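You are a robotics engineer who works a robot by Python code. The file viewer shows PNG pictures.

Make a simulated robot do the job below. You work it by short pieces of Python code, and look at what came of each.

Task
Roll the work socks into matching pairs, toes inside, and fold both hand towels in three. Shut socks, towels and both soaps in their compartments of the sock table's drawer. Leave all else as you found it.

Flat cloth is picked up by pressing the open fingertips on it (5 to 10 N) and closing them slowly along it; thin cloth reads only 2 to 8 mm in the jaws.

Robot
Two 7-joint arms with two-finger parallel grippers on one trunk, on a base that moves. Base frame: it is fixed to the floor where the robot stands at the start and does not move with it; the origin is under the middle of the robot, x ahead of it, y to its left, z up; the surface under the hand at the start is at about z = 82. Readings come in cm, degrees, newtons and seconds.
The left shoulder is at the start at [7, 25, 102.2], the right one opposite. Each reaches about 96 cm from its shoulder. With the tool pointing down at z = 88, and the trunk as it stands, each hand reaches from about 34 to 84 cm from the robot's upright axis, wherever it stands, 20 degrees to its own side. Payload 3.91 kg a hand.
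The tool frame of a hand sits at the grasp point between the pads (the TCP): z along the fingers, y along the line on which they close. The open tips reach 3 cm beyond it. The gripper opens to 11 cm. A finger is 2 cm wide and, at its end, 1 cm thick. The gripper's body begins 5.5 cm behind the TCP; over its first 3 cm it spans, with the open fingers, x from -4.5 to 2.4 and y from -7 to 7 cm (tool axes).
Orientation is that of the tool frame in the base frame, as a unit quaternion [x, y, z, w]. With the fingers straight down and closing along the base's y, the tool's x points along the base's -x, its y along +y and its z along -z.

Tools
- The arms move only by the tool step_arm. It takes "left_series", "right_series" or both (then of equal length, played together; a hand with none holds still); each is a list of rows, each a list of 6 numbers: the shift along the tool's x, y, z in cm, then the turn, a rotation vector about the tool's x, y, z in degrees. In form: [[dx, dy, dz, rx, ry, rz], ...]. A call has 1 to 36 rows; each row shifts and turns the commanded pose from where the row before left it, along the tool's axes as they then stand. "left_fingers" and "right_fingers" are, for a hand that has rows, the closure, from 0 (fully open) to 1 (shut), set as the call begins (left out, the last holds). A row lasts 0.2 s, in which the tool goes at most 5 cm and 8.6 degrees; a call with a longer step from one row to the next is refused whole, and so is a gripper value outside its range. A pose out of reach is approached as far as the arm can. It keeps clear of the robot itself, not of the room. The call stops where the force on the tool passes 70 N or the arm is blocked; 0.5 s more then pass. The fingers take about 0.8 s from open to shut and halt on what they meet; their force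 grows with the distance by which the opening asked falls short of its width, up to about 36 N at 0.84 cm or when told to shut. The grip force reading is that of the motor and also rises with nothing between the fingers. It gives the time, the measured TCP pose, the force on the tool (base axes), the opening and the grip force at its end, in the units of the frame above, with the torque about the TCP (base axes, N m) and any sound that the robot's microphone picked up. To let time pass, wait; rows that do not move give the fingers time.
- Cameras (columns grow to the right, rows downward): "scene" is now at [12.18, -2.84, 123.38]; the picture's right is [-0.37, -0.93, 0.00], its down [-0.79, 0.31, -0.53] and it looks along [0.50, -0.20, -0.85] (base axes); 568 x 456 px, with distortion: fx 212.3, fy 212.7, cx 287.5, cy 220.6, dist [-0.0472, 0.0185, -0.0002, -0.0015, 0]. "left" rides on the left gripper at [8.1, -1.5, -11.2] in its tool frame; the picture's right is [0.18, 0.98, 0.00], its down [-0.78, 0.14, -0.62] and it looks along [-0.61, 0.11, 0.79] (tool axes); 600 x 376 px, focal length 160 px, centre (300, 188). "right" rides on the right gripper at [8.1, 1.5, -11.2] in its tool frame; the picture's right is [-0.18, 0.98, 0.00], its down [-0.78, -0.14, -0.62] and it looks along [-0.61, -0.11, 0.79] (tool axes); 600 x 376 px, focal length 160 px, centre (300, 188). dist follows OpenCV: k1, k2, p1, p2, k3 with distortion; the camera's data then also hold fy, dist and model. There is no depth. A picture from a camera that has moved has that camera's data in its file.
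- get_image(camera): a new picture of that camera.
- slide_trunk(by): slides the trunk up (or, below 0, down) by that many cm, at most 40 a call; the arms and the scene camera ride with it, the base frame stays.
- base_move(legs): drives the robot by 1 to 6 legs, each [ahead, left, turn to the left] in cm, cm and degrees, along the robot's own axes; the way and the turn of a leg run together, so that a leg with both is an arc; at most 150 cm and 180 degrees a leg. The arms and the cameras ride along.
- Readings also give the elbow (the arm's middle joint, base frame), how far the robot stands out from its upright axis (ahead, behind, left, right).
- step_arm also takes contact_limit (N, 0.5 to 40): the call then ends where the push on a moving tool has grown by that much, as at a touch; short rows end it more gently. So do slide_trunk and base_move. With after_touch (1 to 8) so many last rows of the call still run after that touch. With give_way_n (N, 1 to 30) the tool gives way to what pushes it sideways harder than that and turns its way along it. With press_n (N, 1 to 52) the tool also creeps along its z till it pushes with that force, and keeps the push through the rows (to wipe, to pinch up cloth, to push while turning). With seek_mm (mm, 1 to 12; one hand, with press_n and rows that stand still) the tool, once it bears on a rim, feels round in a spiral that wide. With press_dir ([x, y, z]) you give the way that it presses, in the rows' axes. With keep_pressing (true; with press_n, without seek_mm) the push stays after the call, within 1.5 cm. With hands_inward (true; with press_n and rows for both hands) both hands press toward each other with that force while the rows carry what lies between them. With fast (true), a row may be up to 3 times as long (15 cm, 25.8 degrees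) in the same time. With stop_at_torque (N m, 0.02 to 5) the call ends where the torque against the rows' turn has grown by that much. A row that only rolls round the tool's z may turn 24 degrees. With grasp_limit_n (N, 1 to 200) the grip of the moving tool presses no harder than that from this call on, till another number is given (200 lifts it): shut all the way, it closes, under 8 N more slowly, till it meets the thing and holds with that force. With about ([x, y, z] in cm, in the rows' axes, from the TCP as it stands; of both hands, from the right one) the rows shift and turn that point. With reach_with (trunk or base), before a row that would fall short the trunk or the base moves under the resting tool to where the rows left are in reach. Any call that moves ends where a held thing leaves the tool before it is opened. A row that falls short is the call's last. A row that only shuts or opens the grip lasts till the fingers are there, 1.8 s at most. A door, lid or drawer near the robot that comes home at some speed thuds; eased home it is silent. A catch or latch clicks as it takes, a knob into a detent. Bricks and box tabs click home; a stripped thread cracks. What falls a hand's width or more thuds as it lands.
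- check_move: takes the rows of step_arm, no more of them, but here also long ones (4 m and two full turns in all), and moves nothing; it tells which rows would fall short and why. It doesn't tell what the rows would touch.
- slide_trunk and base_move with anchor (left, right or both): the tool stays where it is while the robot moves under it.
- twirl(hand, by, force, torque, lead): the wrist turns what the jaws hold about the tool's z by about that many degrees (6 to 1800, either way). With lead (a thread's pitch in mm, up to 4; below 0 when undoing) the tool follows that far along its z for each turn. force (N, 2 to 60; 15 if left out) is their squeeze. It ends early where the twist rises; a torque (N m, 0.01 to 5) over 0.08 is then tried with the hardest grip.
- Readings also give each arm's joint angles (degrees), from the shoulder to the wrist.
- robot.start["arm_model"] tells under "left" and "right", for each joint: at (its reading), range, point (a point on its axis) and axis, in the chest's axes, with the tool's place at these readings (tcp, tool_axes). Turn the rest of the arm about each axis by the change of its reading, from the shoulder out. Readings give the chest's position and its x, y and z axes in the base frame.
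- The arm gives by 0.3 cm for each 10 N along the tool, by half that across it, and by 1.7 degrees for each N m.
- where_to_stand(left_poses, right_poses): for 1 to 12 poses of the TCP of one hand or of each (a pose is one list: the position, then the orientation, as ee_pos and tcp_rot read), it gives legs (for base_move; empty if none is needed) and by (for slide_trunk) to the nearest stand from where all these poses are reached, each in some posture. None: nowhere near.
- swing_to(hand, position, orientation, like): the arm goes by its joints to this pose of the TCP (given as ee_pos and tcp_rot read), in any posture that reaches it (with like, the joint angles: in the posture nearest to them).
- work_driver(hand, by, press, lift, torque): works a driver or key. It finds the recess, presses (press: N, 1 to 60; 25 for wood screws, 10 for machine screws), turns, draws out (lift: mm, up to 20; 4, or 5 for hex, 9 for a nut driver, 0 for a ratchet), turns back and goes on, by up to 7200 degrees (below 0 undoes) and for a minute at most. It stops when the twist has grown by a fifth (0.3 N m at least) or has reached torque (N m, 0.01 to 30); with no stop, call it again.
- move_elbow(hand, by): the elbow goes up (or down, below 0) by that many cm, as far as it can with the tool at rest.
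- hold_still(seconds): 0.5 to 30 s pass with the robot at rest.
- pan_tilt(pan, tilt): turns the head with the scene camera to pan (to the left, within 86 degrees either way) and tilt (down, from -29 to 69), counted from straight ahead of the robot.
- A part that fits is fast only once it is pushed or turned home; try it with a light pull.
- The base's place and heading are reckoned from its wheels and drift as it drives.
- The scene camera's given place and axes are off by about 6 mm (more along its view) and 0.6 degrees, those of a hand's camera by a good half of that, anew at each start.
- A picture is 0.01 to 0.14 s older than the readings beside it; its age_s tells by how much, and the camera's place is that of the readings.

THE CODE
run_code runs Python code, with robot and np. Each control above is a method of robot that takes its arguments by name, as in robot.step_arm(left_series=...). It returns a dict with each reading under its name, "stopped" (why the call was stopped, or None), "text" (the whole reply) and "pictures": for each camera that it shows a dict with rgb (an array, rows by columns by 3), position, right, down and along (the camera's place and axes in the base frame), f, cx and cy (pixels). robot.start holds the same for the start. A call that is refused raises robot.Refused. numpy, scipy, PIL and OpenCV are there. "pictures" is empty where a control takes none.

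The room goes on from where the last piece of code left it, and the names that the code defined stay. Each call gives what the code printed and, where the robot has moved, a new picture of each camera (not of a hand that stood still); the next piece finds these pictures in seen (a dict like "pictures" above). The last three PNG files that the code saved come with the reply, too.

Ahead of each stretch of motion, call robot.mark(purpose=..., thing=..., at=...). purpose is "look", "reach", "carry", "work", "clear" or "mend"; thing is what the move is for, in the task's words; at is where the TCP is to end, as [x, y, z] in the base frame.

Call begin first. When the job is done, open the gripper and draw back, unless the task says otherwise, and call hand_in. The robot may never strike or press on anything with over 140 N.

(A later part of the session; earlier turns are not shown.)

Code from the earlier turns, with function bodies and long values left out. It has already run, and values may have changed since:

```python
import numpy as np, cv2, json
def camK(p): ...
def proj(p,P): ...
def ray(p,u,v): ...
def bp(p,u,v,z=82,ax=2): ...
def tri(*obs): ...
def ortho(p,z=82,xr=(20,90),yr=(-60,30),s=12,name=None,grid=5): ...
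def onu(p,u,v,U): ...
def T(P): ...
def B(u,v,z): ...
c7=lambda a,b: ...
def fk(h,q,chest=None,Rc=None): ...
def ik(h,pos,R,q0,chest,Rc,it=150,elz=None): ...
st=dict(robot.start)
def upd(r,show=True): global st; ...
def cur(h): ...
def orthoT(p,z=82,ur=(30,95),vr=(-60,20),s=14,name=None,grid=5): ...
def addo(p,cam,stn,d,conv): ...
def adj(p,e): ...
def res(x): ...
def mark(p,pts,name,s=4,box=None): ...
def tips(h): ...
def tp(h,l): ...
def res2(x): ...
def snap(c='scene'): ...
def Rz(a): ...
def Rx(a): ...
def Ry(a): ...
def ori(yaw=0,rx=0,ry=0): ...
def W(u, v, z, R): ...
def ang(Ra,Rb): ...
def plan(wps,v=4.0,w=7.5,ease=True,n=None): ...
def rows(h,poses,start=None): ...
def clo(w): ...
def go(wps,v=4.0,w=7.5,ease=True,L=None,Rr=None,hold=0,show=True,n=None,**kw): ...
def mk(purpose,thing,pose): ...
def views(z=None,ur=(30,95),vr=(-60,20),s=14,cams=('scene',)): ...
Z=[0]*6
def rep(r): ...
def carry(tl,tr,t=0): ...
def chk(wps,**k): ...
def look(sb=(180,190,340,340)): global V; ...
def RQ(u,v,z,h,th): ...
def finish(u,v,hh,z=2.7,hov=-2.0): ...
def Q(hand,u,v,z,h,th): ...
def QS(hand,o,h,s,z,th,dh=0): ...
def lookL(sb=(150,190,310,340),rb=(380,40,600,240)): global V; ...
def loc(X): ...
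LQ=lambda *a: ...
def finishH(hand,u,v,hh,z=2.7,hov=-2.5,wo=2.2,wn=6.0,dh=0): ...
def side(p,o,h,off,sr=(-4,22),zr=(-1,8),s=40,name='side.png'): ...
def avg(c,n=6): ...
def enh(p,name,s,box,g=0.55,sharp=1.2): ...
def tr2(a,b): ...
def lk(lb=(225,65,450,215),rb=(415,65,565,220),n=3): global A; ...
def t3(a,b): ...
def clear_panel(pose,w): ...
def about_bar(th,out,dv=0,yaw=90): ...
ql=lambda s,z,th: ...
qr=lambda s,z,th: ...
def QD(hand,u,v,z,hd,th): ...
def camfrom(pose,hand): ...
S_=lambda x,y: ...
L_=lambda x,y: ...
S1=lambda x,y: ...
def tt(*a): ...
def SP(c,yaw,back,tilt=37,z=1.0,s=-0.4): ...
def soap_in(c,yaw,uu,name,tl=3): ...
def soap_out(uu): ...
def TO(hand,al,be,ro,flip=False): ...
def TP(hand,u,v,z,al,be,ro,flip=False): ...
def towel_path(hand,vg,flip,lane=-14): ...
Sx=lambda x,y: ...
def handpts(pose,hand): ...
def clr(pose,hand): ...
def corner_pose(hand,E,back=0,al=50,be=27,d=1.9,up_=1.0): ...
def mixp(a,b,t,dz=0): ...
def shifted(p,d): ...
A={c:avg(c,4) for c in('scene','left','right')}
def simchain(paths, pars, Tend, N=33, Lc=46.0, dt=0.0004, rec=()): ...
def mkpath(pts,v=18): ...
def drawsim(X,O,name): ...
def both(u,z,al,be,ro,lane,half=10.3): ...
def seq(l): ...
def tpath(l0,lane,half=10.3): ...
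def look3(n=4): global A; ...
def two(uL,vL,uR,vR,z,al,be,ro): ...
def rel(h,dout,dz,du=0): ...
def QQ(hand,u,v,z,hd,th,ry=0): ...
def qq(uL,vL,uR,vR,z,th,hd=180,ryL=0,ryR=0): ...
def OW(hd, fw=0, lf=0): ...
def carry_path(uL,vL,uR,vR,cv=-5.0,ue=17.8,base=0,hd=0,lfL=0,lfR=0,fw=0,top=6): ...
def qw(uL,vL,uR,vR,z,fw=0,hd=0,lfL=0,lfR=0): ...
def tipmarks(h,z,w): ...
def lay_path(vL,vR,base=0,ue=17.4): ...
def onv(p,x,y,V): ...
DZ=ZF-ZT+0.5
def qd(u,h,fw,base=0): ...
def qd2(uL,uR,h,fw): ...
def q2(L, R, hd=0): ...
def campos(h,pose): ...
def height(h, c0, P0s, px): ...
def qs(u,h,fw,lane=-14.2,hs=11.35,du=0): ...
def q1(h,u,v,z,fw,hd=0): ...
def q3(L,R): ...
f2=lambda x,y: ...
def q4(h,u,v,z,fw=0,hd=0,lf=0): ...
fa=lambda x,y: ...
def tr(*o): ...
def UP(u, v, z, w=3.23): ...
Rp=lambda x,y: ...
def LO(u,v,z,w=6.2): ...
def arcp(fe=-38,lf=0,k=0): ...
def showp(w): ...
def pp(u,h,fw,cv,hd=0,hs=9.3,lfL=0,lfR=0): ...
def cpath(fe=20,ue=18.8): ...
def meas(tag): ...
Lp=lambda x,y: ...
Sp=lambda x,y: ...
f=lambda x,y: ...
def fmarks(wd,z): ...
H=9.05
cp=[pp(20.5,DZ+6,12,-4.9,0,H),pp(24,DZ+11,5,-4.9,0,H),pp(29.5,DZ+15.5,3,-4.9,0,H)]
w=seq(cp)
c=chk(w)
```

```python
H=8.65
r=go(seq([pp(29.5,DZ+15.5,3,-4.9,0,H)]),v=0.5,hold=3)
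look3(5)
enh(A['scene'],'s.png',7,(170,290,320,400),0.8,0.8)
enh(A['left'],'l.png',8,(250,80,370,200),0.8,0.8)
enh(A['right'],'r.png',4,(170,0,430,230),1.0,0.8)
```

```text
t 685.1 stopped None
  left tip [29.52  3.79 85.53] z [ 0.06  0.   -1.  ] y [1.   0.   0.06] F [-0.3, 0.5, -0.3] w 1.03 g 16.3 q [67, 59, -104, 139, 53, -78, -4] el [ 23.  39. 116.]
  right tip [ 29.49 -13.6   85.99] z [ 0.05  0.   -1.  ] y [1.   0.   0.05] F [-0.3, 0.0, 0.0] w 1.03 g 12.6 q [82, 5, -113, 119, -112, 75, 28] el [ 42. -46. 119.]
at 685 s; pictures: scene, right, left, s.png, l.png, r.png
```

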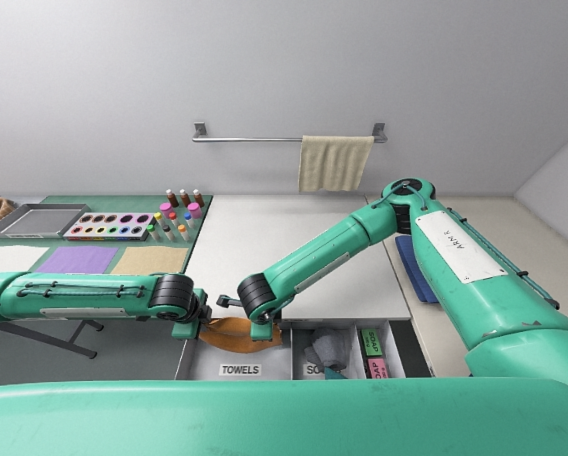

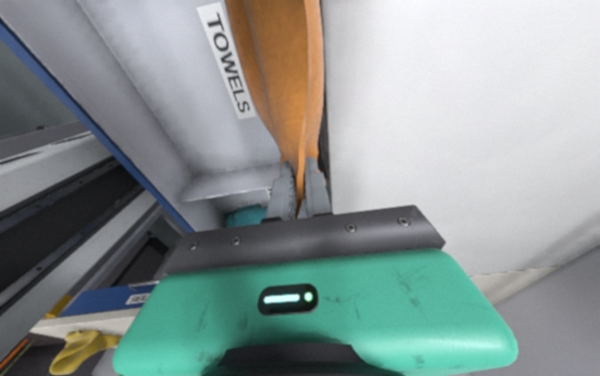

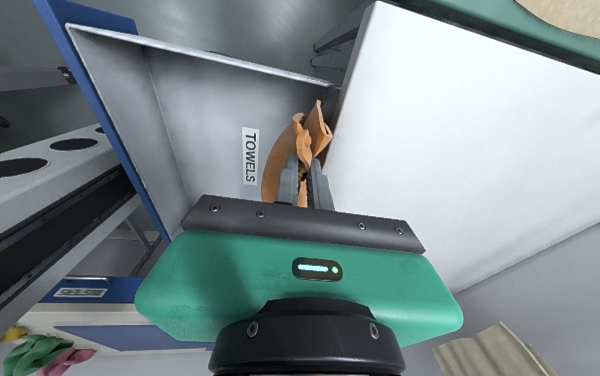

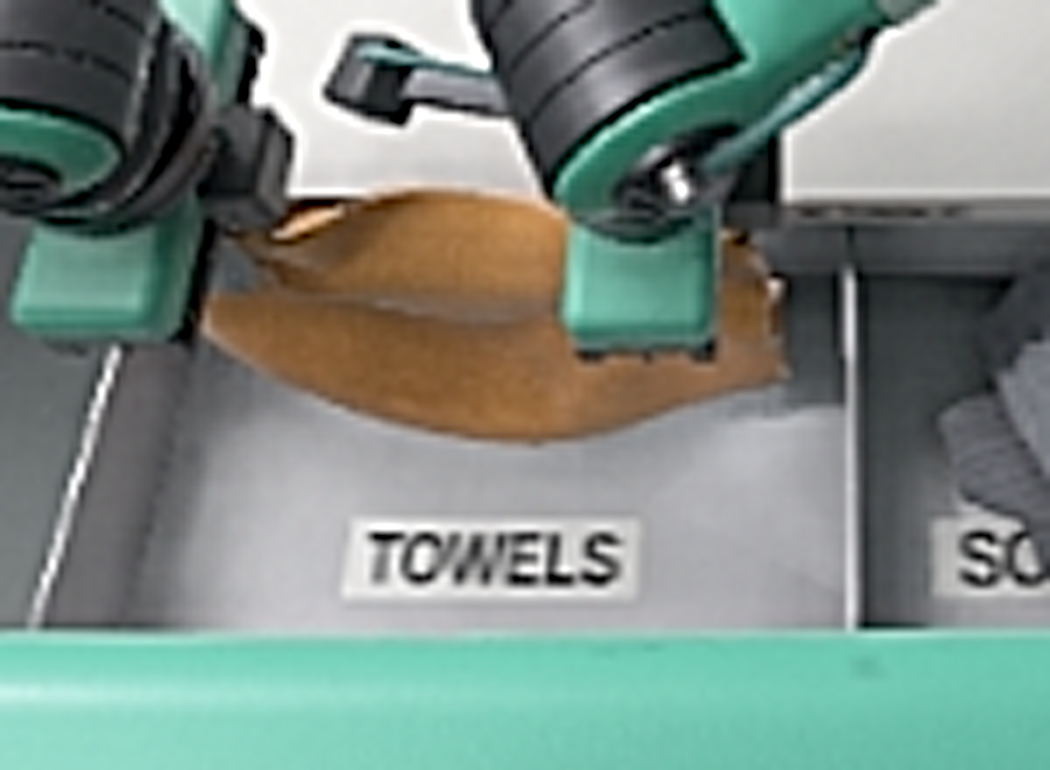

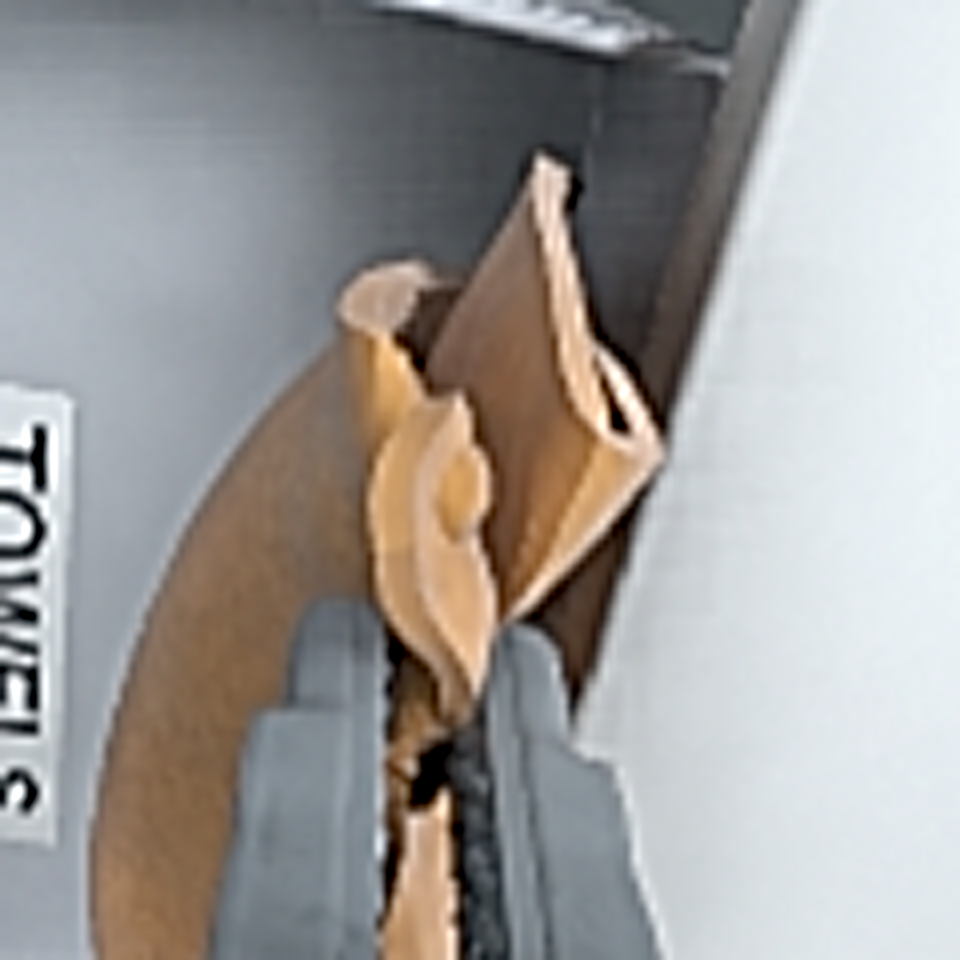

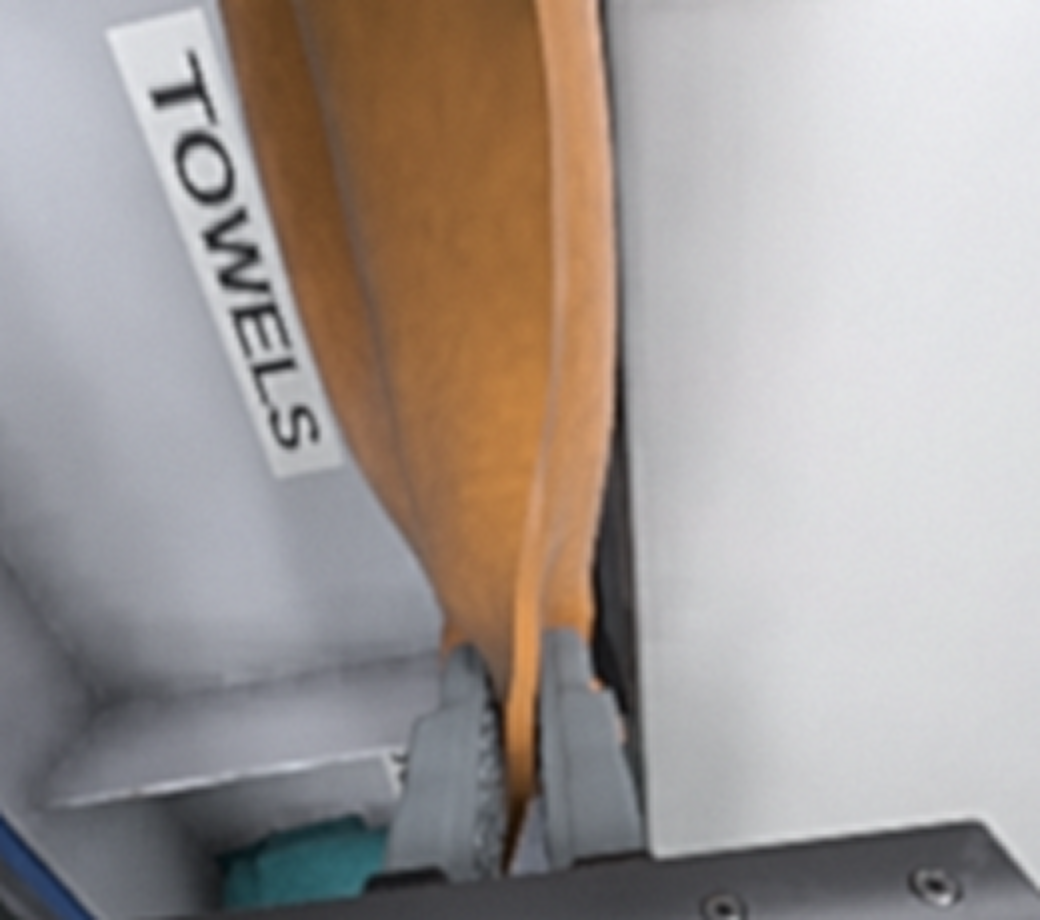

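```python
Sc=[(205,330),(260,372),(330,405),(420,430),(530,442),(620,425),(700,400),(785,375)]
Lb=np.array([(345,335),(280,400),(220,490),(160,600),(115,730),(92,850),(100,950)],float)
Rb=np.array([(222,5),(255,170),(300,320),(350,440),(420,560),(450,630)],float)
def dens(P): 
    t=np.linspace(0,len(P)-1,80); return np.c_[np.interp(t,range(len(P)),P[:,0]),np.interp(t,range(len(P)),P[:,1])]
for x,y in Sc:
    s=(A['scene'],170+x/7-.5,290+y/7-.5)
    out=[]
    for cam,Bd,f in (('left',Lb,lambda x,y:(250+x/8-.5,80+y/8-.5)),('right',Rb,lambda x,y:(170+x/4-.5,y/4-.5))):
        best=min((tri(s,(A[cam],*f(*q))) for q in dens(Bd)),key=lambda o:o[1][0])
        out.append((T(best[0]).round(1).tolist(),best[1][0]))
    print((x,y),out)
```

```text
(205, 330) [([28.3, 6.3, 80.6], 0.0), ([26.7, 0.5, 87.6], 3.06)]
(260, 372) [([26.4, 3.2, 81.8], 0.01), ([26.2, 0.6, 83.1], 2.01)]
(330, 405) [([26.1, 1.2, 77.9], 0.04), ([25.7, 0.1, 79.4], 0.58)]
(420, 430) [([28.0, 0.3, 64.6], 0.01), ([25.0, -2.9, 78.1], 0.03)]
(530, 442) [([24.8, -7.4, 77.0], 0.01), ([24.8, -7.3, 77.0], 0.01)]
(620, 425) [([25.3, -10.8, 75.5], 0.48), ([25.5, -11.1, 76.8], 0.01)]
(700, 400) [([26.0, -13.8, 72.8], 1.46), ([26.4, -14.5, 77.1], 0.0)]
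(785, 375) [([26.6, -17.2, 69.8], 2.57), ([27.0, -17.6, 75.6], 0.9)]
at 685 s; pictures: none, as the robot has not moved
```

```python
H=8.9
up=[pp(33,5,0,-4.9,0,H),pp(40,7,3,-4.9,0,H),pp(47,10.8,12,-4.9,0,H),pp(52,12.8,24,-4.9,0,H)]
dn=[pp(46,8.5,26,-4.9,0,H),pp(39,4.6,20,-4.9,0,H),pp(33,2.6,15,-4.9,0,H),pp(29.5,1.6,13,-4.9,0,H)]
dn2=[pp(27.3,-1.5,14,-4.9,0,H),pp(26.6,-5.5,15,-4.9,0,H),pp(26,DZ+3.3,16,-4.9,0,H),pp(22.5,DZ+2.7,18,-4.9,0,H),pp(18.8,DZ+2.5,20,-4.9,0,H)]
c=chk(seq(up+dn)); print(c['text'][:400])
c2=chk(seq([pp(29.5,1.6,13,-4.9,0,H)]+dn2)); print(c2['text'][:400])
if 'every row' in c['text']:
    mk('mend','orange towel',dn[-1]['right'])
    r=go(seq(up),v=2.6,show=False)
    r=go(seq(dn),v=2.2)
    look3(5)
    enh(A['scene'],'s.png',7,(170,250,320,370),0.8,0.8)
    enh(A['left'],'l.png',6,(250,70,410,200),0.8,0.8)
    enh(A['right'],'r.png',4,(200,0,460,230),1.0,0.8)
```

```text
15 rows: every row is in reach
every row is in reach
7 rows: every row is in reach
every row is in reach
t 691.2 stopped None
  left tip [29.6   3.94 83.54] z [ 0.23  0.   -0.97] y [0.97 0.   0.23] F [-0.1, 0.3, -0.3] w 1.01 g 15.8 q [61, 60, -106, 141, 34, -78, 2] el [ 22.  40. 114.]
  right tip [ 29.52 -13.84  84.14] z [ 0.22 -0.   -0.98] y [0.98 0.   0.22] F [-0.4, 0.4, 0.7] w 0.97 g 12.2 q [80, 3, -117, 120, -124, 80, 36] el [ 42. -44. 118.]
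at 691 s; pictures: scene, right, left, s.png, l.png, r.png
```

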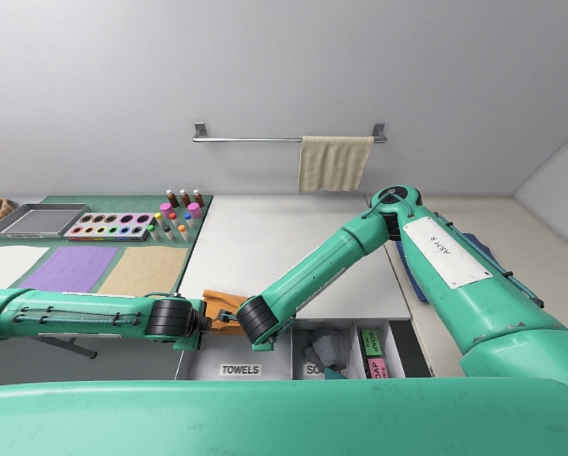

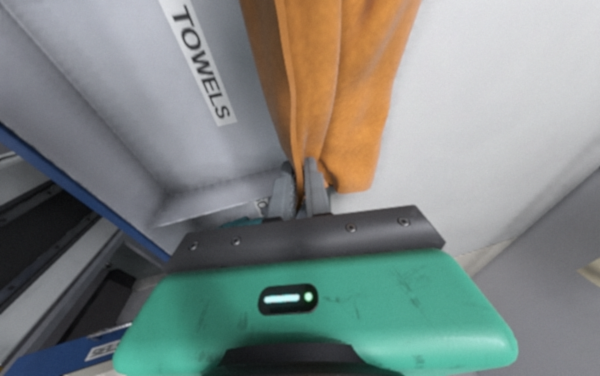

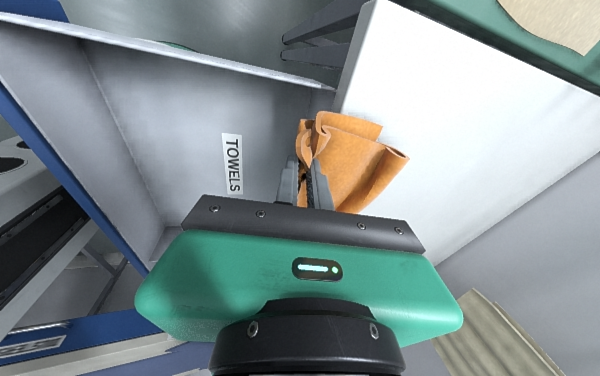

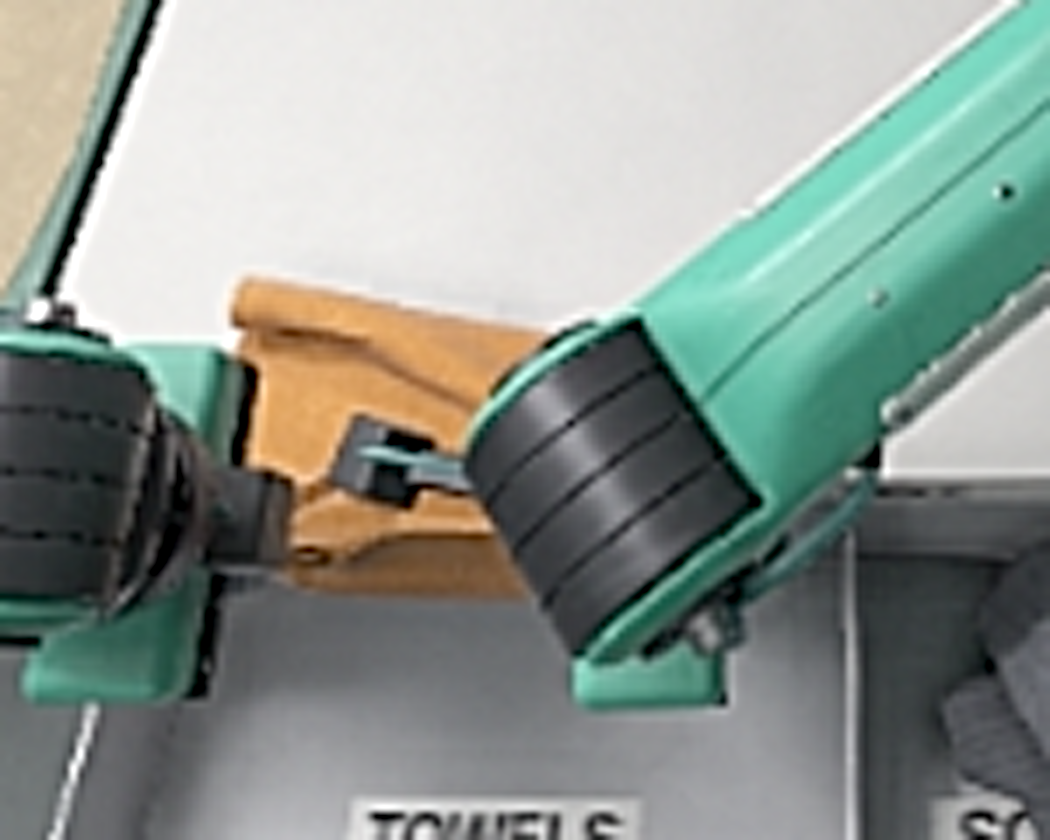

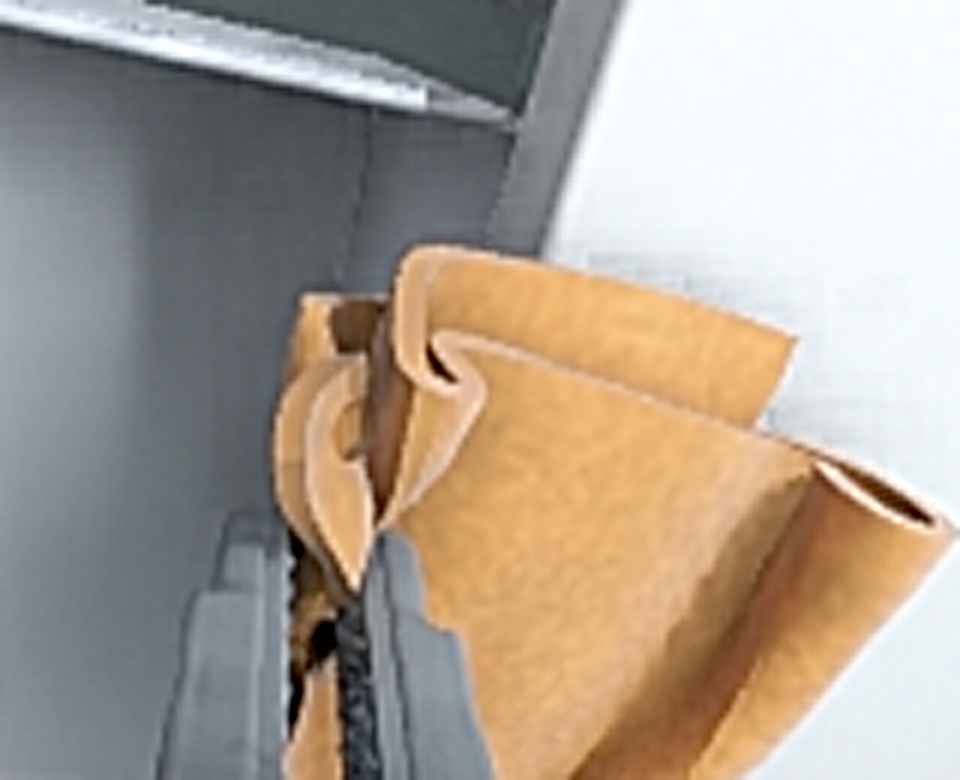

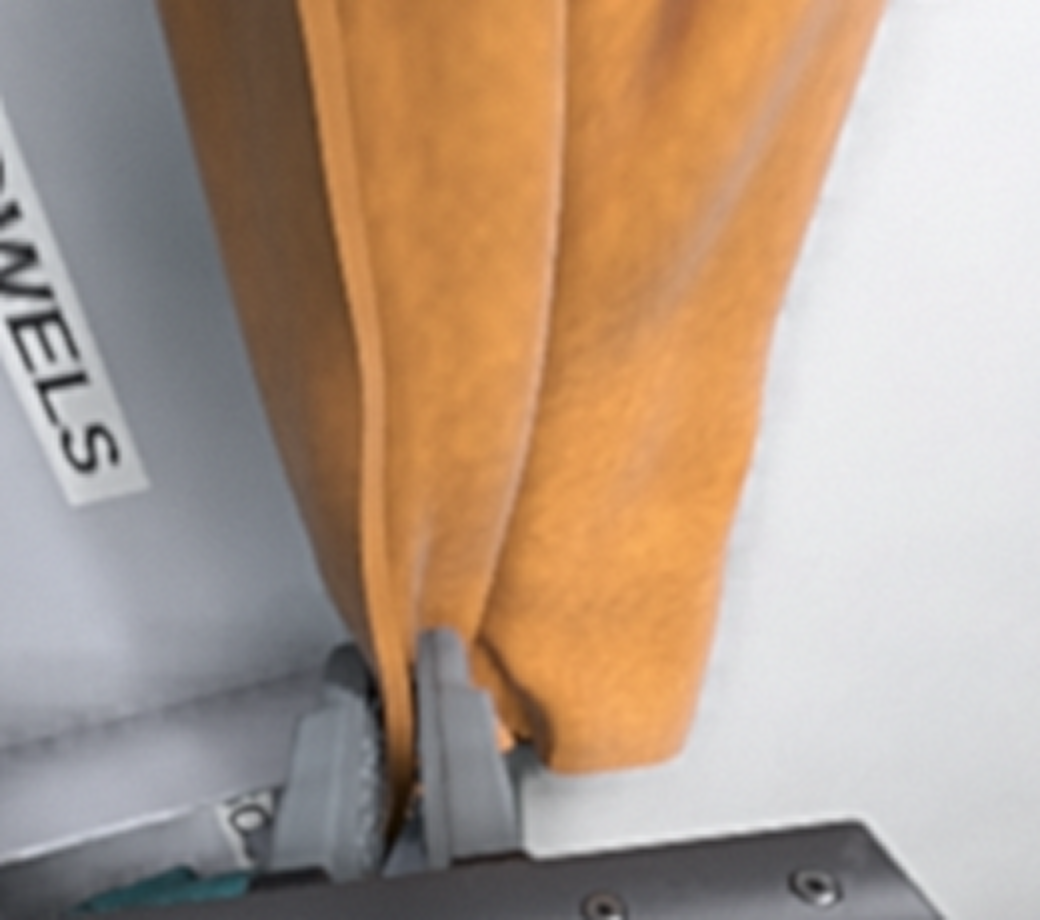

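```python
print('L loop',[T(bp(A['left'],250+x/6,70+y/6,83)).round(1)[:2] for x,y in ((955,525),(860,650),(750,778))],'I',T(bp(A['left'],250+797/6,70+340/6,82.3)).round(1),'M side',[T(bp(A['left'],250+x/6,70+y/6,82.7)).round(1)[:2] for x,y in ((460,338),(750,425))])
print('R',[T(bp(A['right'],200+x/4,y/4,83)).round(1)[:2] for x,y in ((685,755),(550,770),(745,480),(790,280),(885,5))])
print('S',[T(bp(A['scene'],170+x/7,250+y/7,83.2)).round(1)[:2] for x,y in ((240,280),(400,305),(550,332))])
enh(A['left'],'l.png',7,(280,95,425,225),0.9,1.2)
orthoT(A['left'],82.8,(26,48),(-12,12),36,'o.png')
orthoT(A['right'],82.8,(26,48),(-24,0),36,'o2.png')
```

```text
L loop [array([43.5,  5.3]), array([43.2,  2.2]), array([42.4, -1.8])] I [38.2  8.3 82.3] M side [array([31.6,  7.8]), array([37.7,  6.9])]
R [array([ 38.3, -20.3]), array([ 33.6, -19.3]), array([ 39. , -11.8]), array([39.4, -7.8]), array([40.4, -4. ])]
S [array([41.7,  7.4]), array([40.5, -0.4]), array([39.2, -7.5])]
at 691 s; pictures: l.png, o.png, o2.png
```

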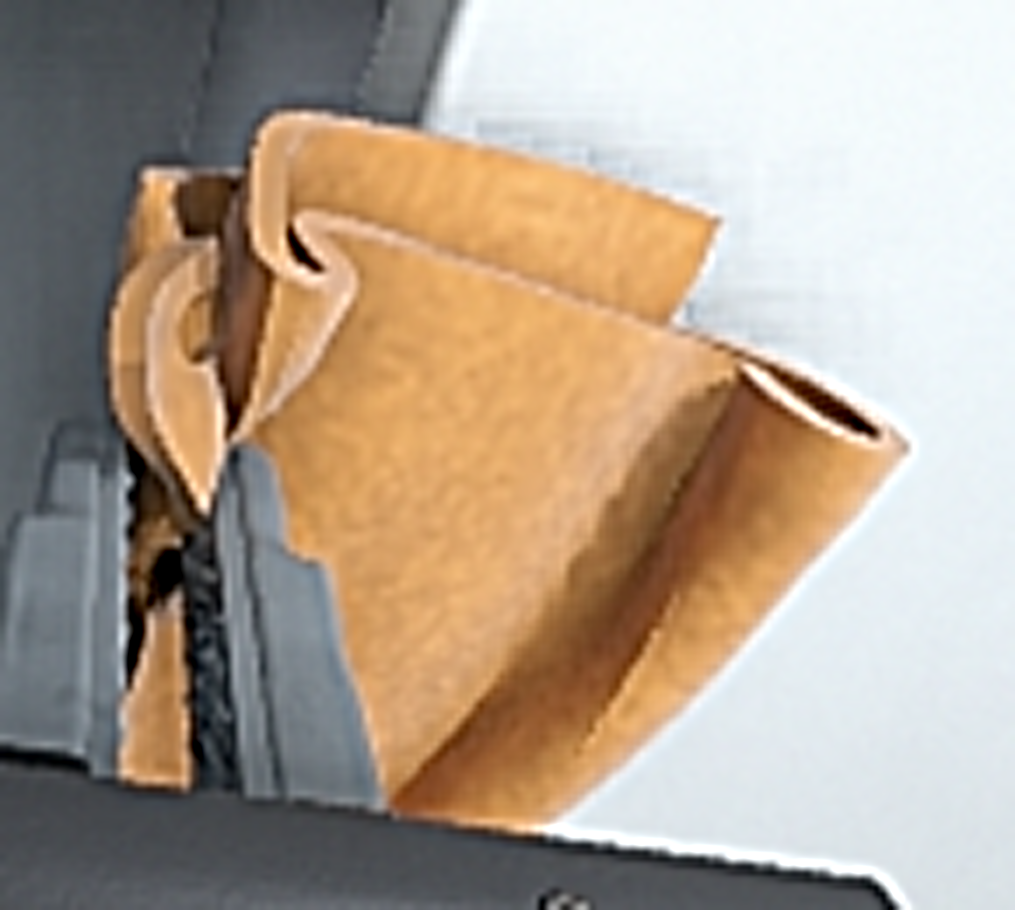

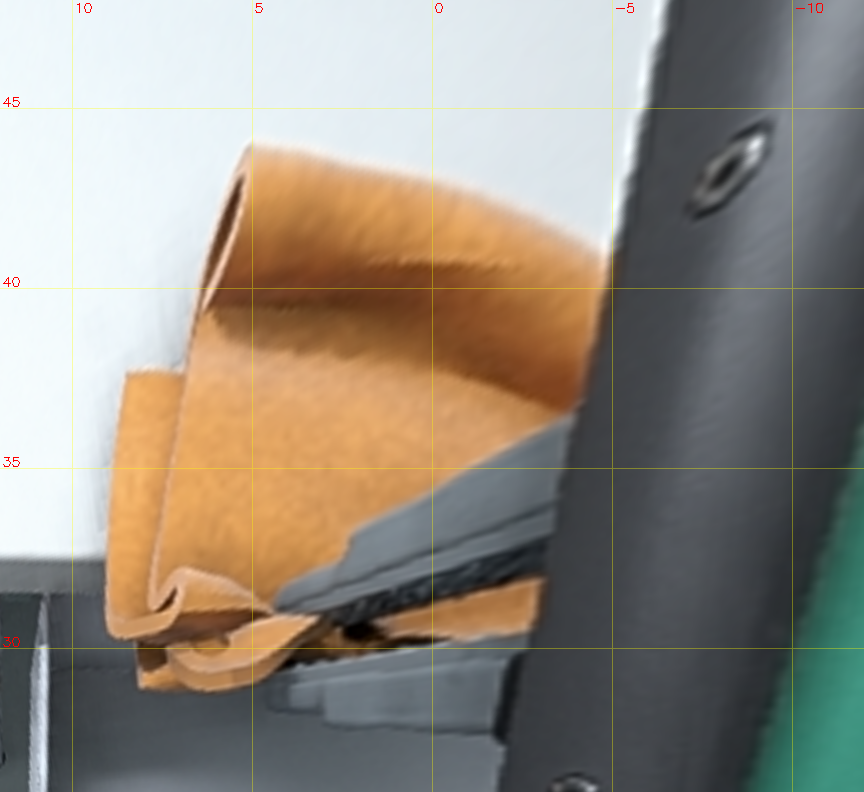

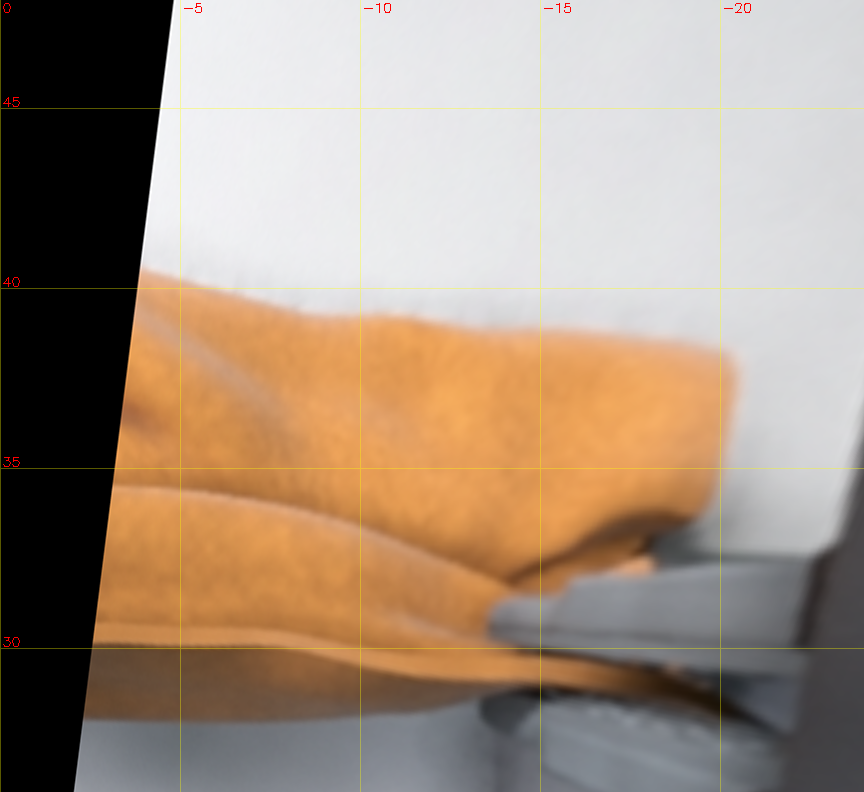

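```python
cv=-4.4
dn2=[pp(27.3,-1.5,14,cv,0,H),pp(26.6,-5.5,15,cv,0,H),pp(25.6,DZ+3.6,16,cv,0,H),pp(22.3,DZ+2.8,18,cv,0,H),pp(19.0,DZ+2.5,20,cv,0,H)]
w=seq(dn2)
c=chk(w); print(c['text'][:300])
if 'every row' in c['text']:
    mk('carry','orange towel',w['right'][-1])
    r=go(w,v=1.5)
    look3(5)
    enh(A['scene'],'s.png',7,(170,290,320,400),0.8,0.8)
    enh(A['left'],'l.png',6,(250,90,410,220),0.8,0.8)
    enh(A['right'],'r.png',4,(170,0,430,230),1.0,0.8)
```

```text
6 rows: every row is in reach
every row is in reach
t 694.7 stopped None
  left tip [18.95  4.55 72.63] z [ 0.34  0.   -0.94] y [0.94 0.   0.34] F [-0.2, 0.6, 0.6] w 1.01 g 15.7 q [39, 57, -118, 136, -5, -77, 16] el [ 17.  39. 107.]
  right tip [ 19.05 -13.23  73.  ] z [ 0.34  0.01 -0.94] y [0.94 0.   0.34] F [-0.3, 0.8, 0.9] w 0.93 g 13.9 q [62, -8, -132, 116, -146, 89, 53] el [ 37. -37. 106.]
at 695 s; pictures: scene, right, left, s.png, l.png, r.png
```

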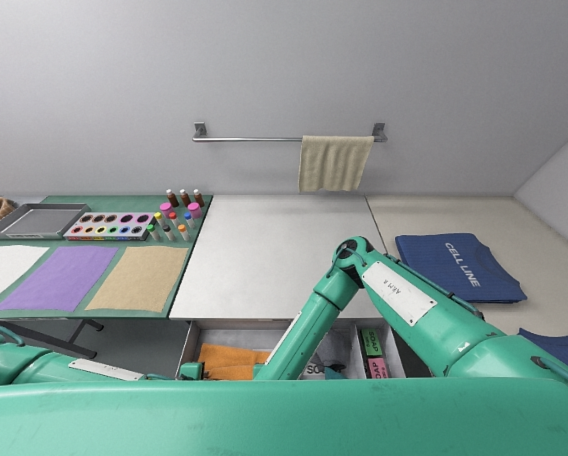

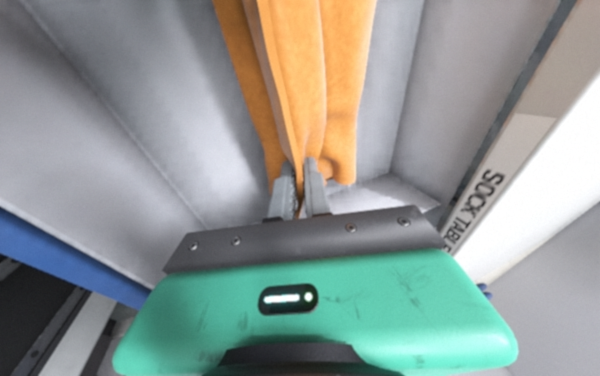

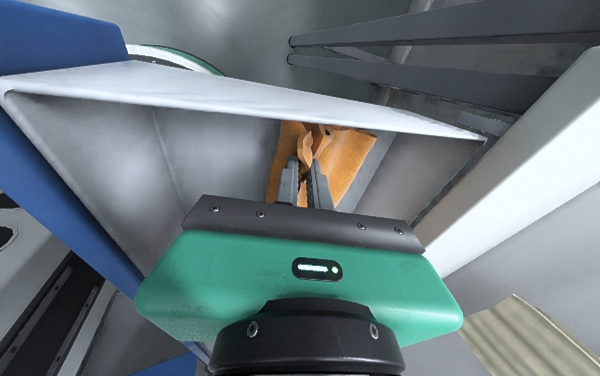

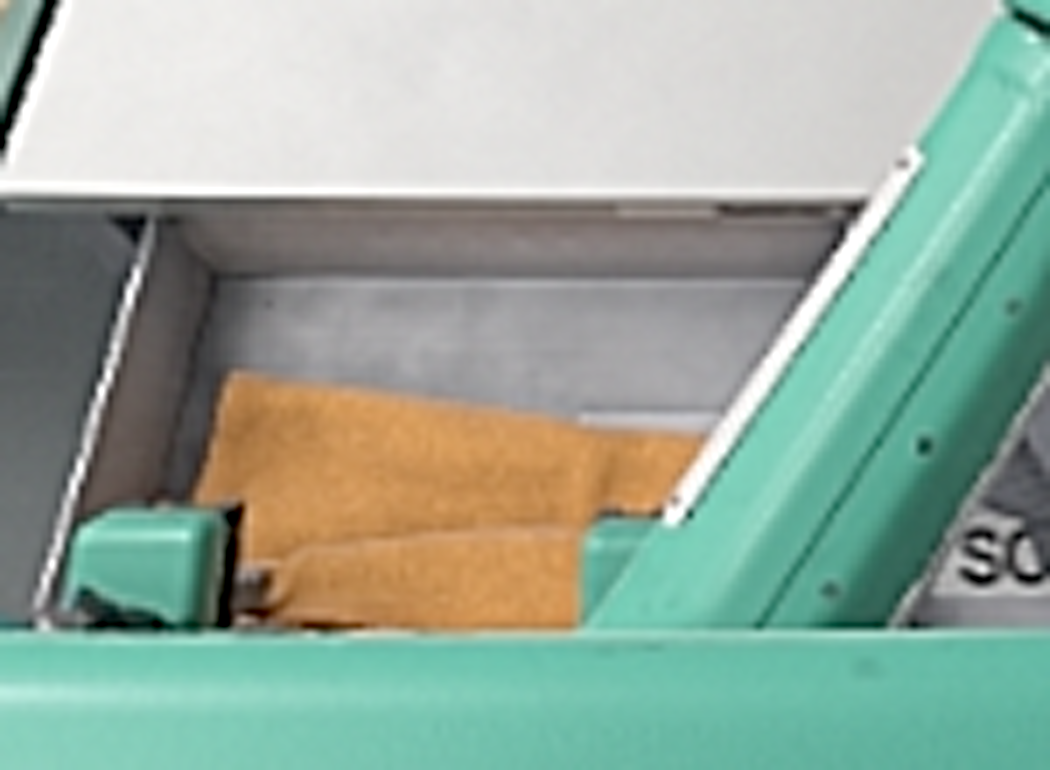

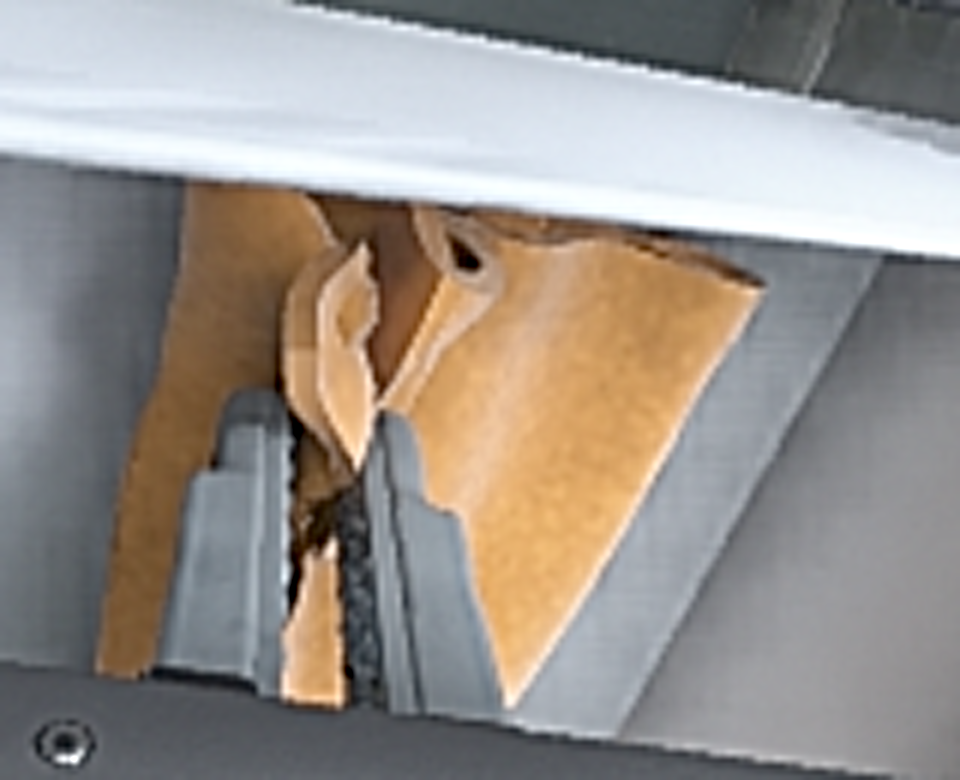

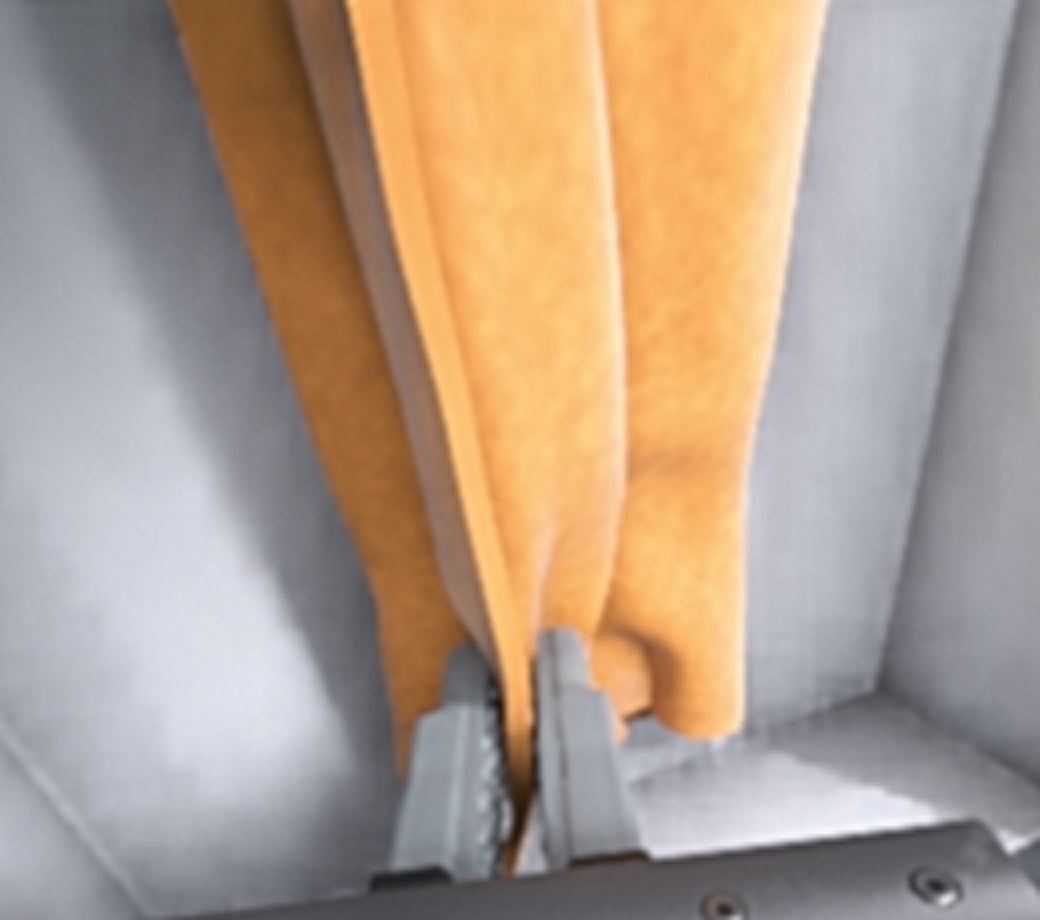

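```python
for z in (70.3,71.3,72.3):
    print(z,'belly R',[T(bp(A['right'],170+x/4,y/4,z)).round(1)[:2] for x,y in ((175,5),(260,280),(378,600),(400,775))],'L',[T(bp(A['left'],250+x/6,90+y/6,z)).round(1)[:2] for x,y in ((185,190),(145,410),(97,670))])
    print('   rear R',[T(bp(A['right'],170+x/4,y/4,z)).round(1)[:2] for x,y in ((828,5),(748,470),(742,725))],'L',[T(bp(A['left'],250+x/6,90+y/6,z)).round(1)[:2] for x,y in ((765,290),(510,705))],'S',[T(bp(A['scene'],170+x/7,290+y/7,z)).round(1)[:2] for x,y in ((232,372),(580,425),(700,437))])
```

```text
70.3 belly R [array([16.3, -1.2]), array([16.2, -4.8]), array([ 16.4, -11.4]), array([ 15.4, -16.8])] L [array([17.1,  7.9]), array([16.7,  4. ]), array([16.2, -2.4])]
   rear R [array([28.7, -2.4]), array([ 27.2, -11. ]), array([ 27.3, -19.8])] L [array([30.1,  6.8]), array([28.2, -5.6])] S [array([29. ,  8.1]), array([26.7, -8.7]), array([ 26.2, -14.3])]
71.3 belly R [array([16.3, -1.5]), array([16.2, -4.8]), array([ 16.3, -11.1]), array([ 15.4, -16.1])] L [array([16.8,  8.2]), array([16.5,  4.6]), array([16. , -1.4])]
   rear R [array([27.9, -2.6]), array([ 26.5, -10.7]), array([ 26.6, -18.9])] L [array([29. ,  7.2]), array([27.1, -4.4])] S [array([28.8,  7.8]), array([26.5, -8.8]), array([ 26. , -14.3])]
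72.3 belly R [array([16.3, -1.8]), array([16.1, -4.9]), array([ 16.3, -10.7]), array([ 15.4, -15.4])] L [array([16.5,  8.5]), array([16.2,  5.1]), array([15.7, -0.4])]
   rear R [array([27.1, -2.8]), array([ 25.8, -10.3]), array([ 25.9, -18. ])] L [array([27.8,  7.6]), array([26.1, -3.2])] S [array([28.5,  7.4]), array([26.3, -8.9]), array([ 25.8, -14.4])]
at 695 s; pictures: none, as the robot has not moved
```

```python
w=seq([pp(18.2,DZ+4.8,12,cv,0,H),pp(16.9,DZ+4.0,8,cv,0,H),pp(15.8,DZ+2.8,5,cv,0,H)])
c=chk(w); print(c['text'][:300])
if 'every row' in c['text']:
    r=go(w,v=1.0,w=4)
    look3(5)
    enh(A['scene'],'s.png',7,(170,290,320,400),0.8,0.8)
    enh(A['left'],'l.png',6,(250,90,410,220),0.8,0.8)
    enh(A['right'],'r.png',4,(170,0,430,230),1.0,0.8)
```

```text
3 rows: every row is in reach
every row is in reach
t 696.3 stopped None
  left tip [15.8   4.53 72.72] z [ 0.09  0.   -1.  ] y [1.   0.   0.09] F [-0.2, -0.1, -0.4] w 1.01 g 15.7 q [44, 57, -118, 137, 15, -74, 11] el [ 19.  39. 108.]
  right tip [ 15.83 -13.25  73.36] z [ 0.09 -0.   -1.  ] y [ 1.   -0.    0.09] F [-0.3, 0.6, 0.7] w 0.91 g 13.1 q [62, -4, -127, 116, -135, 80, 46] el [ 38. -40. 106.]
at 697 s; pictures: scene, right, left, s.png, l.png, r.png
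```

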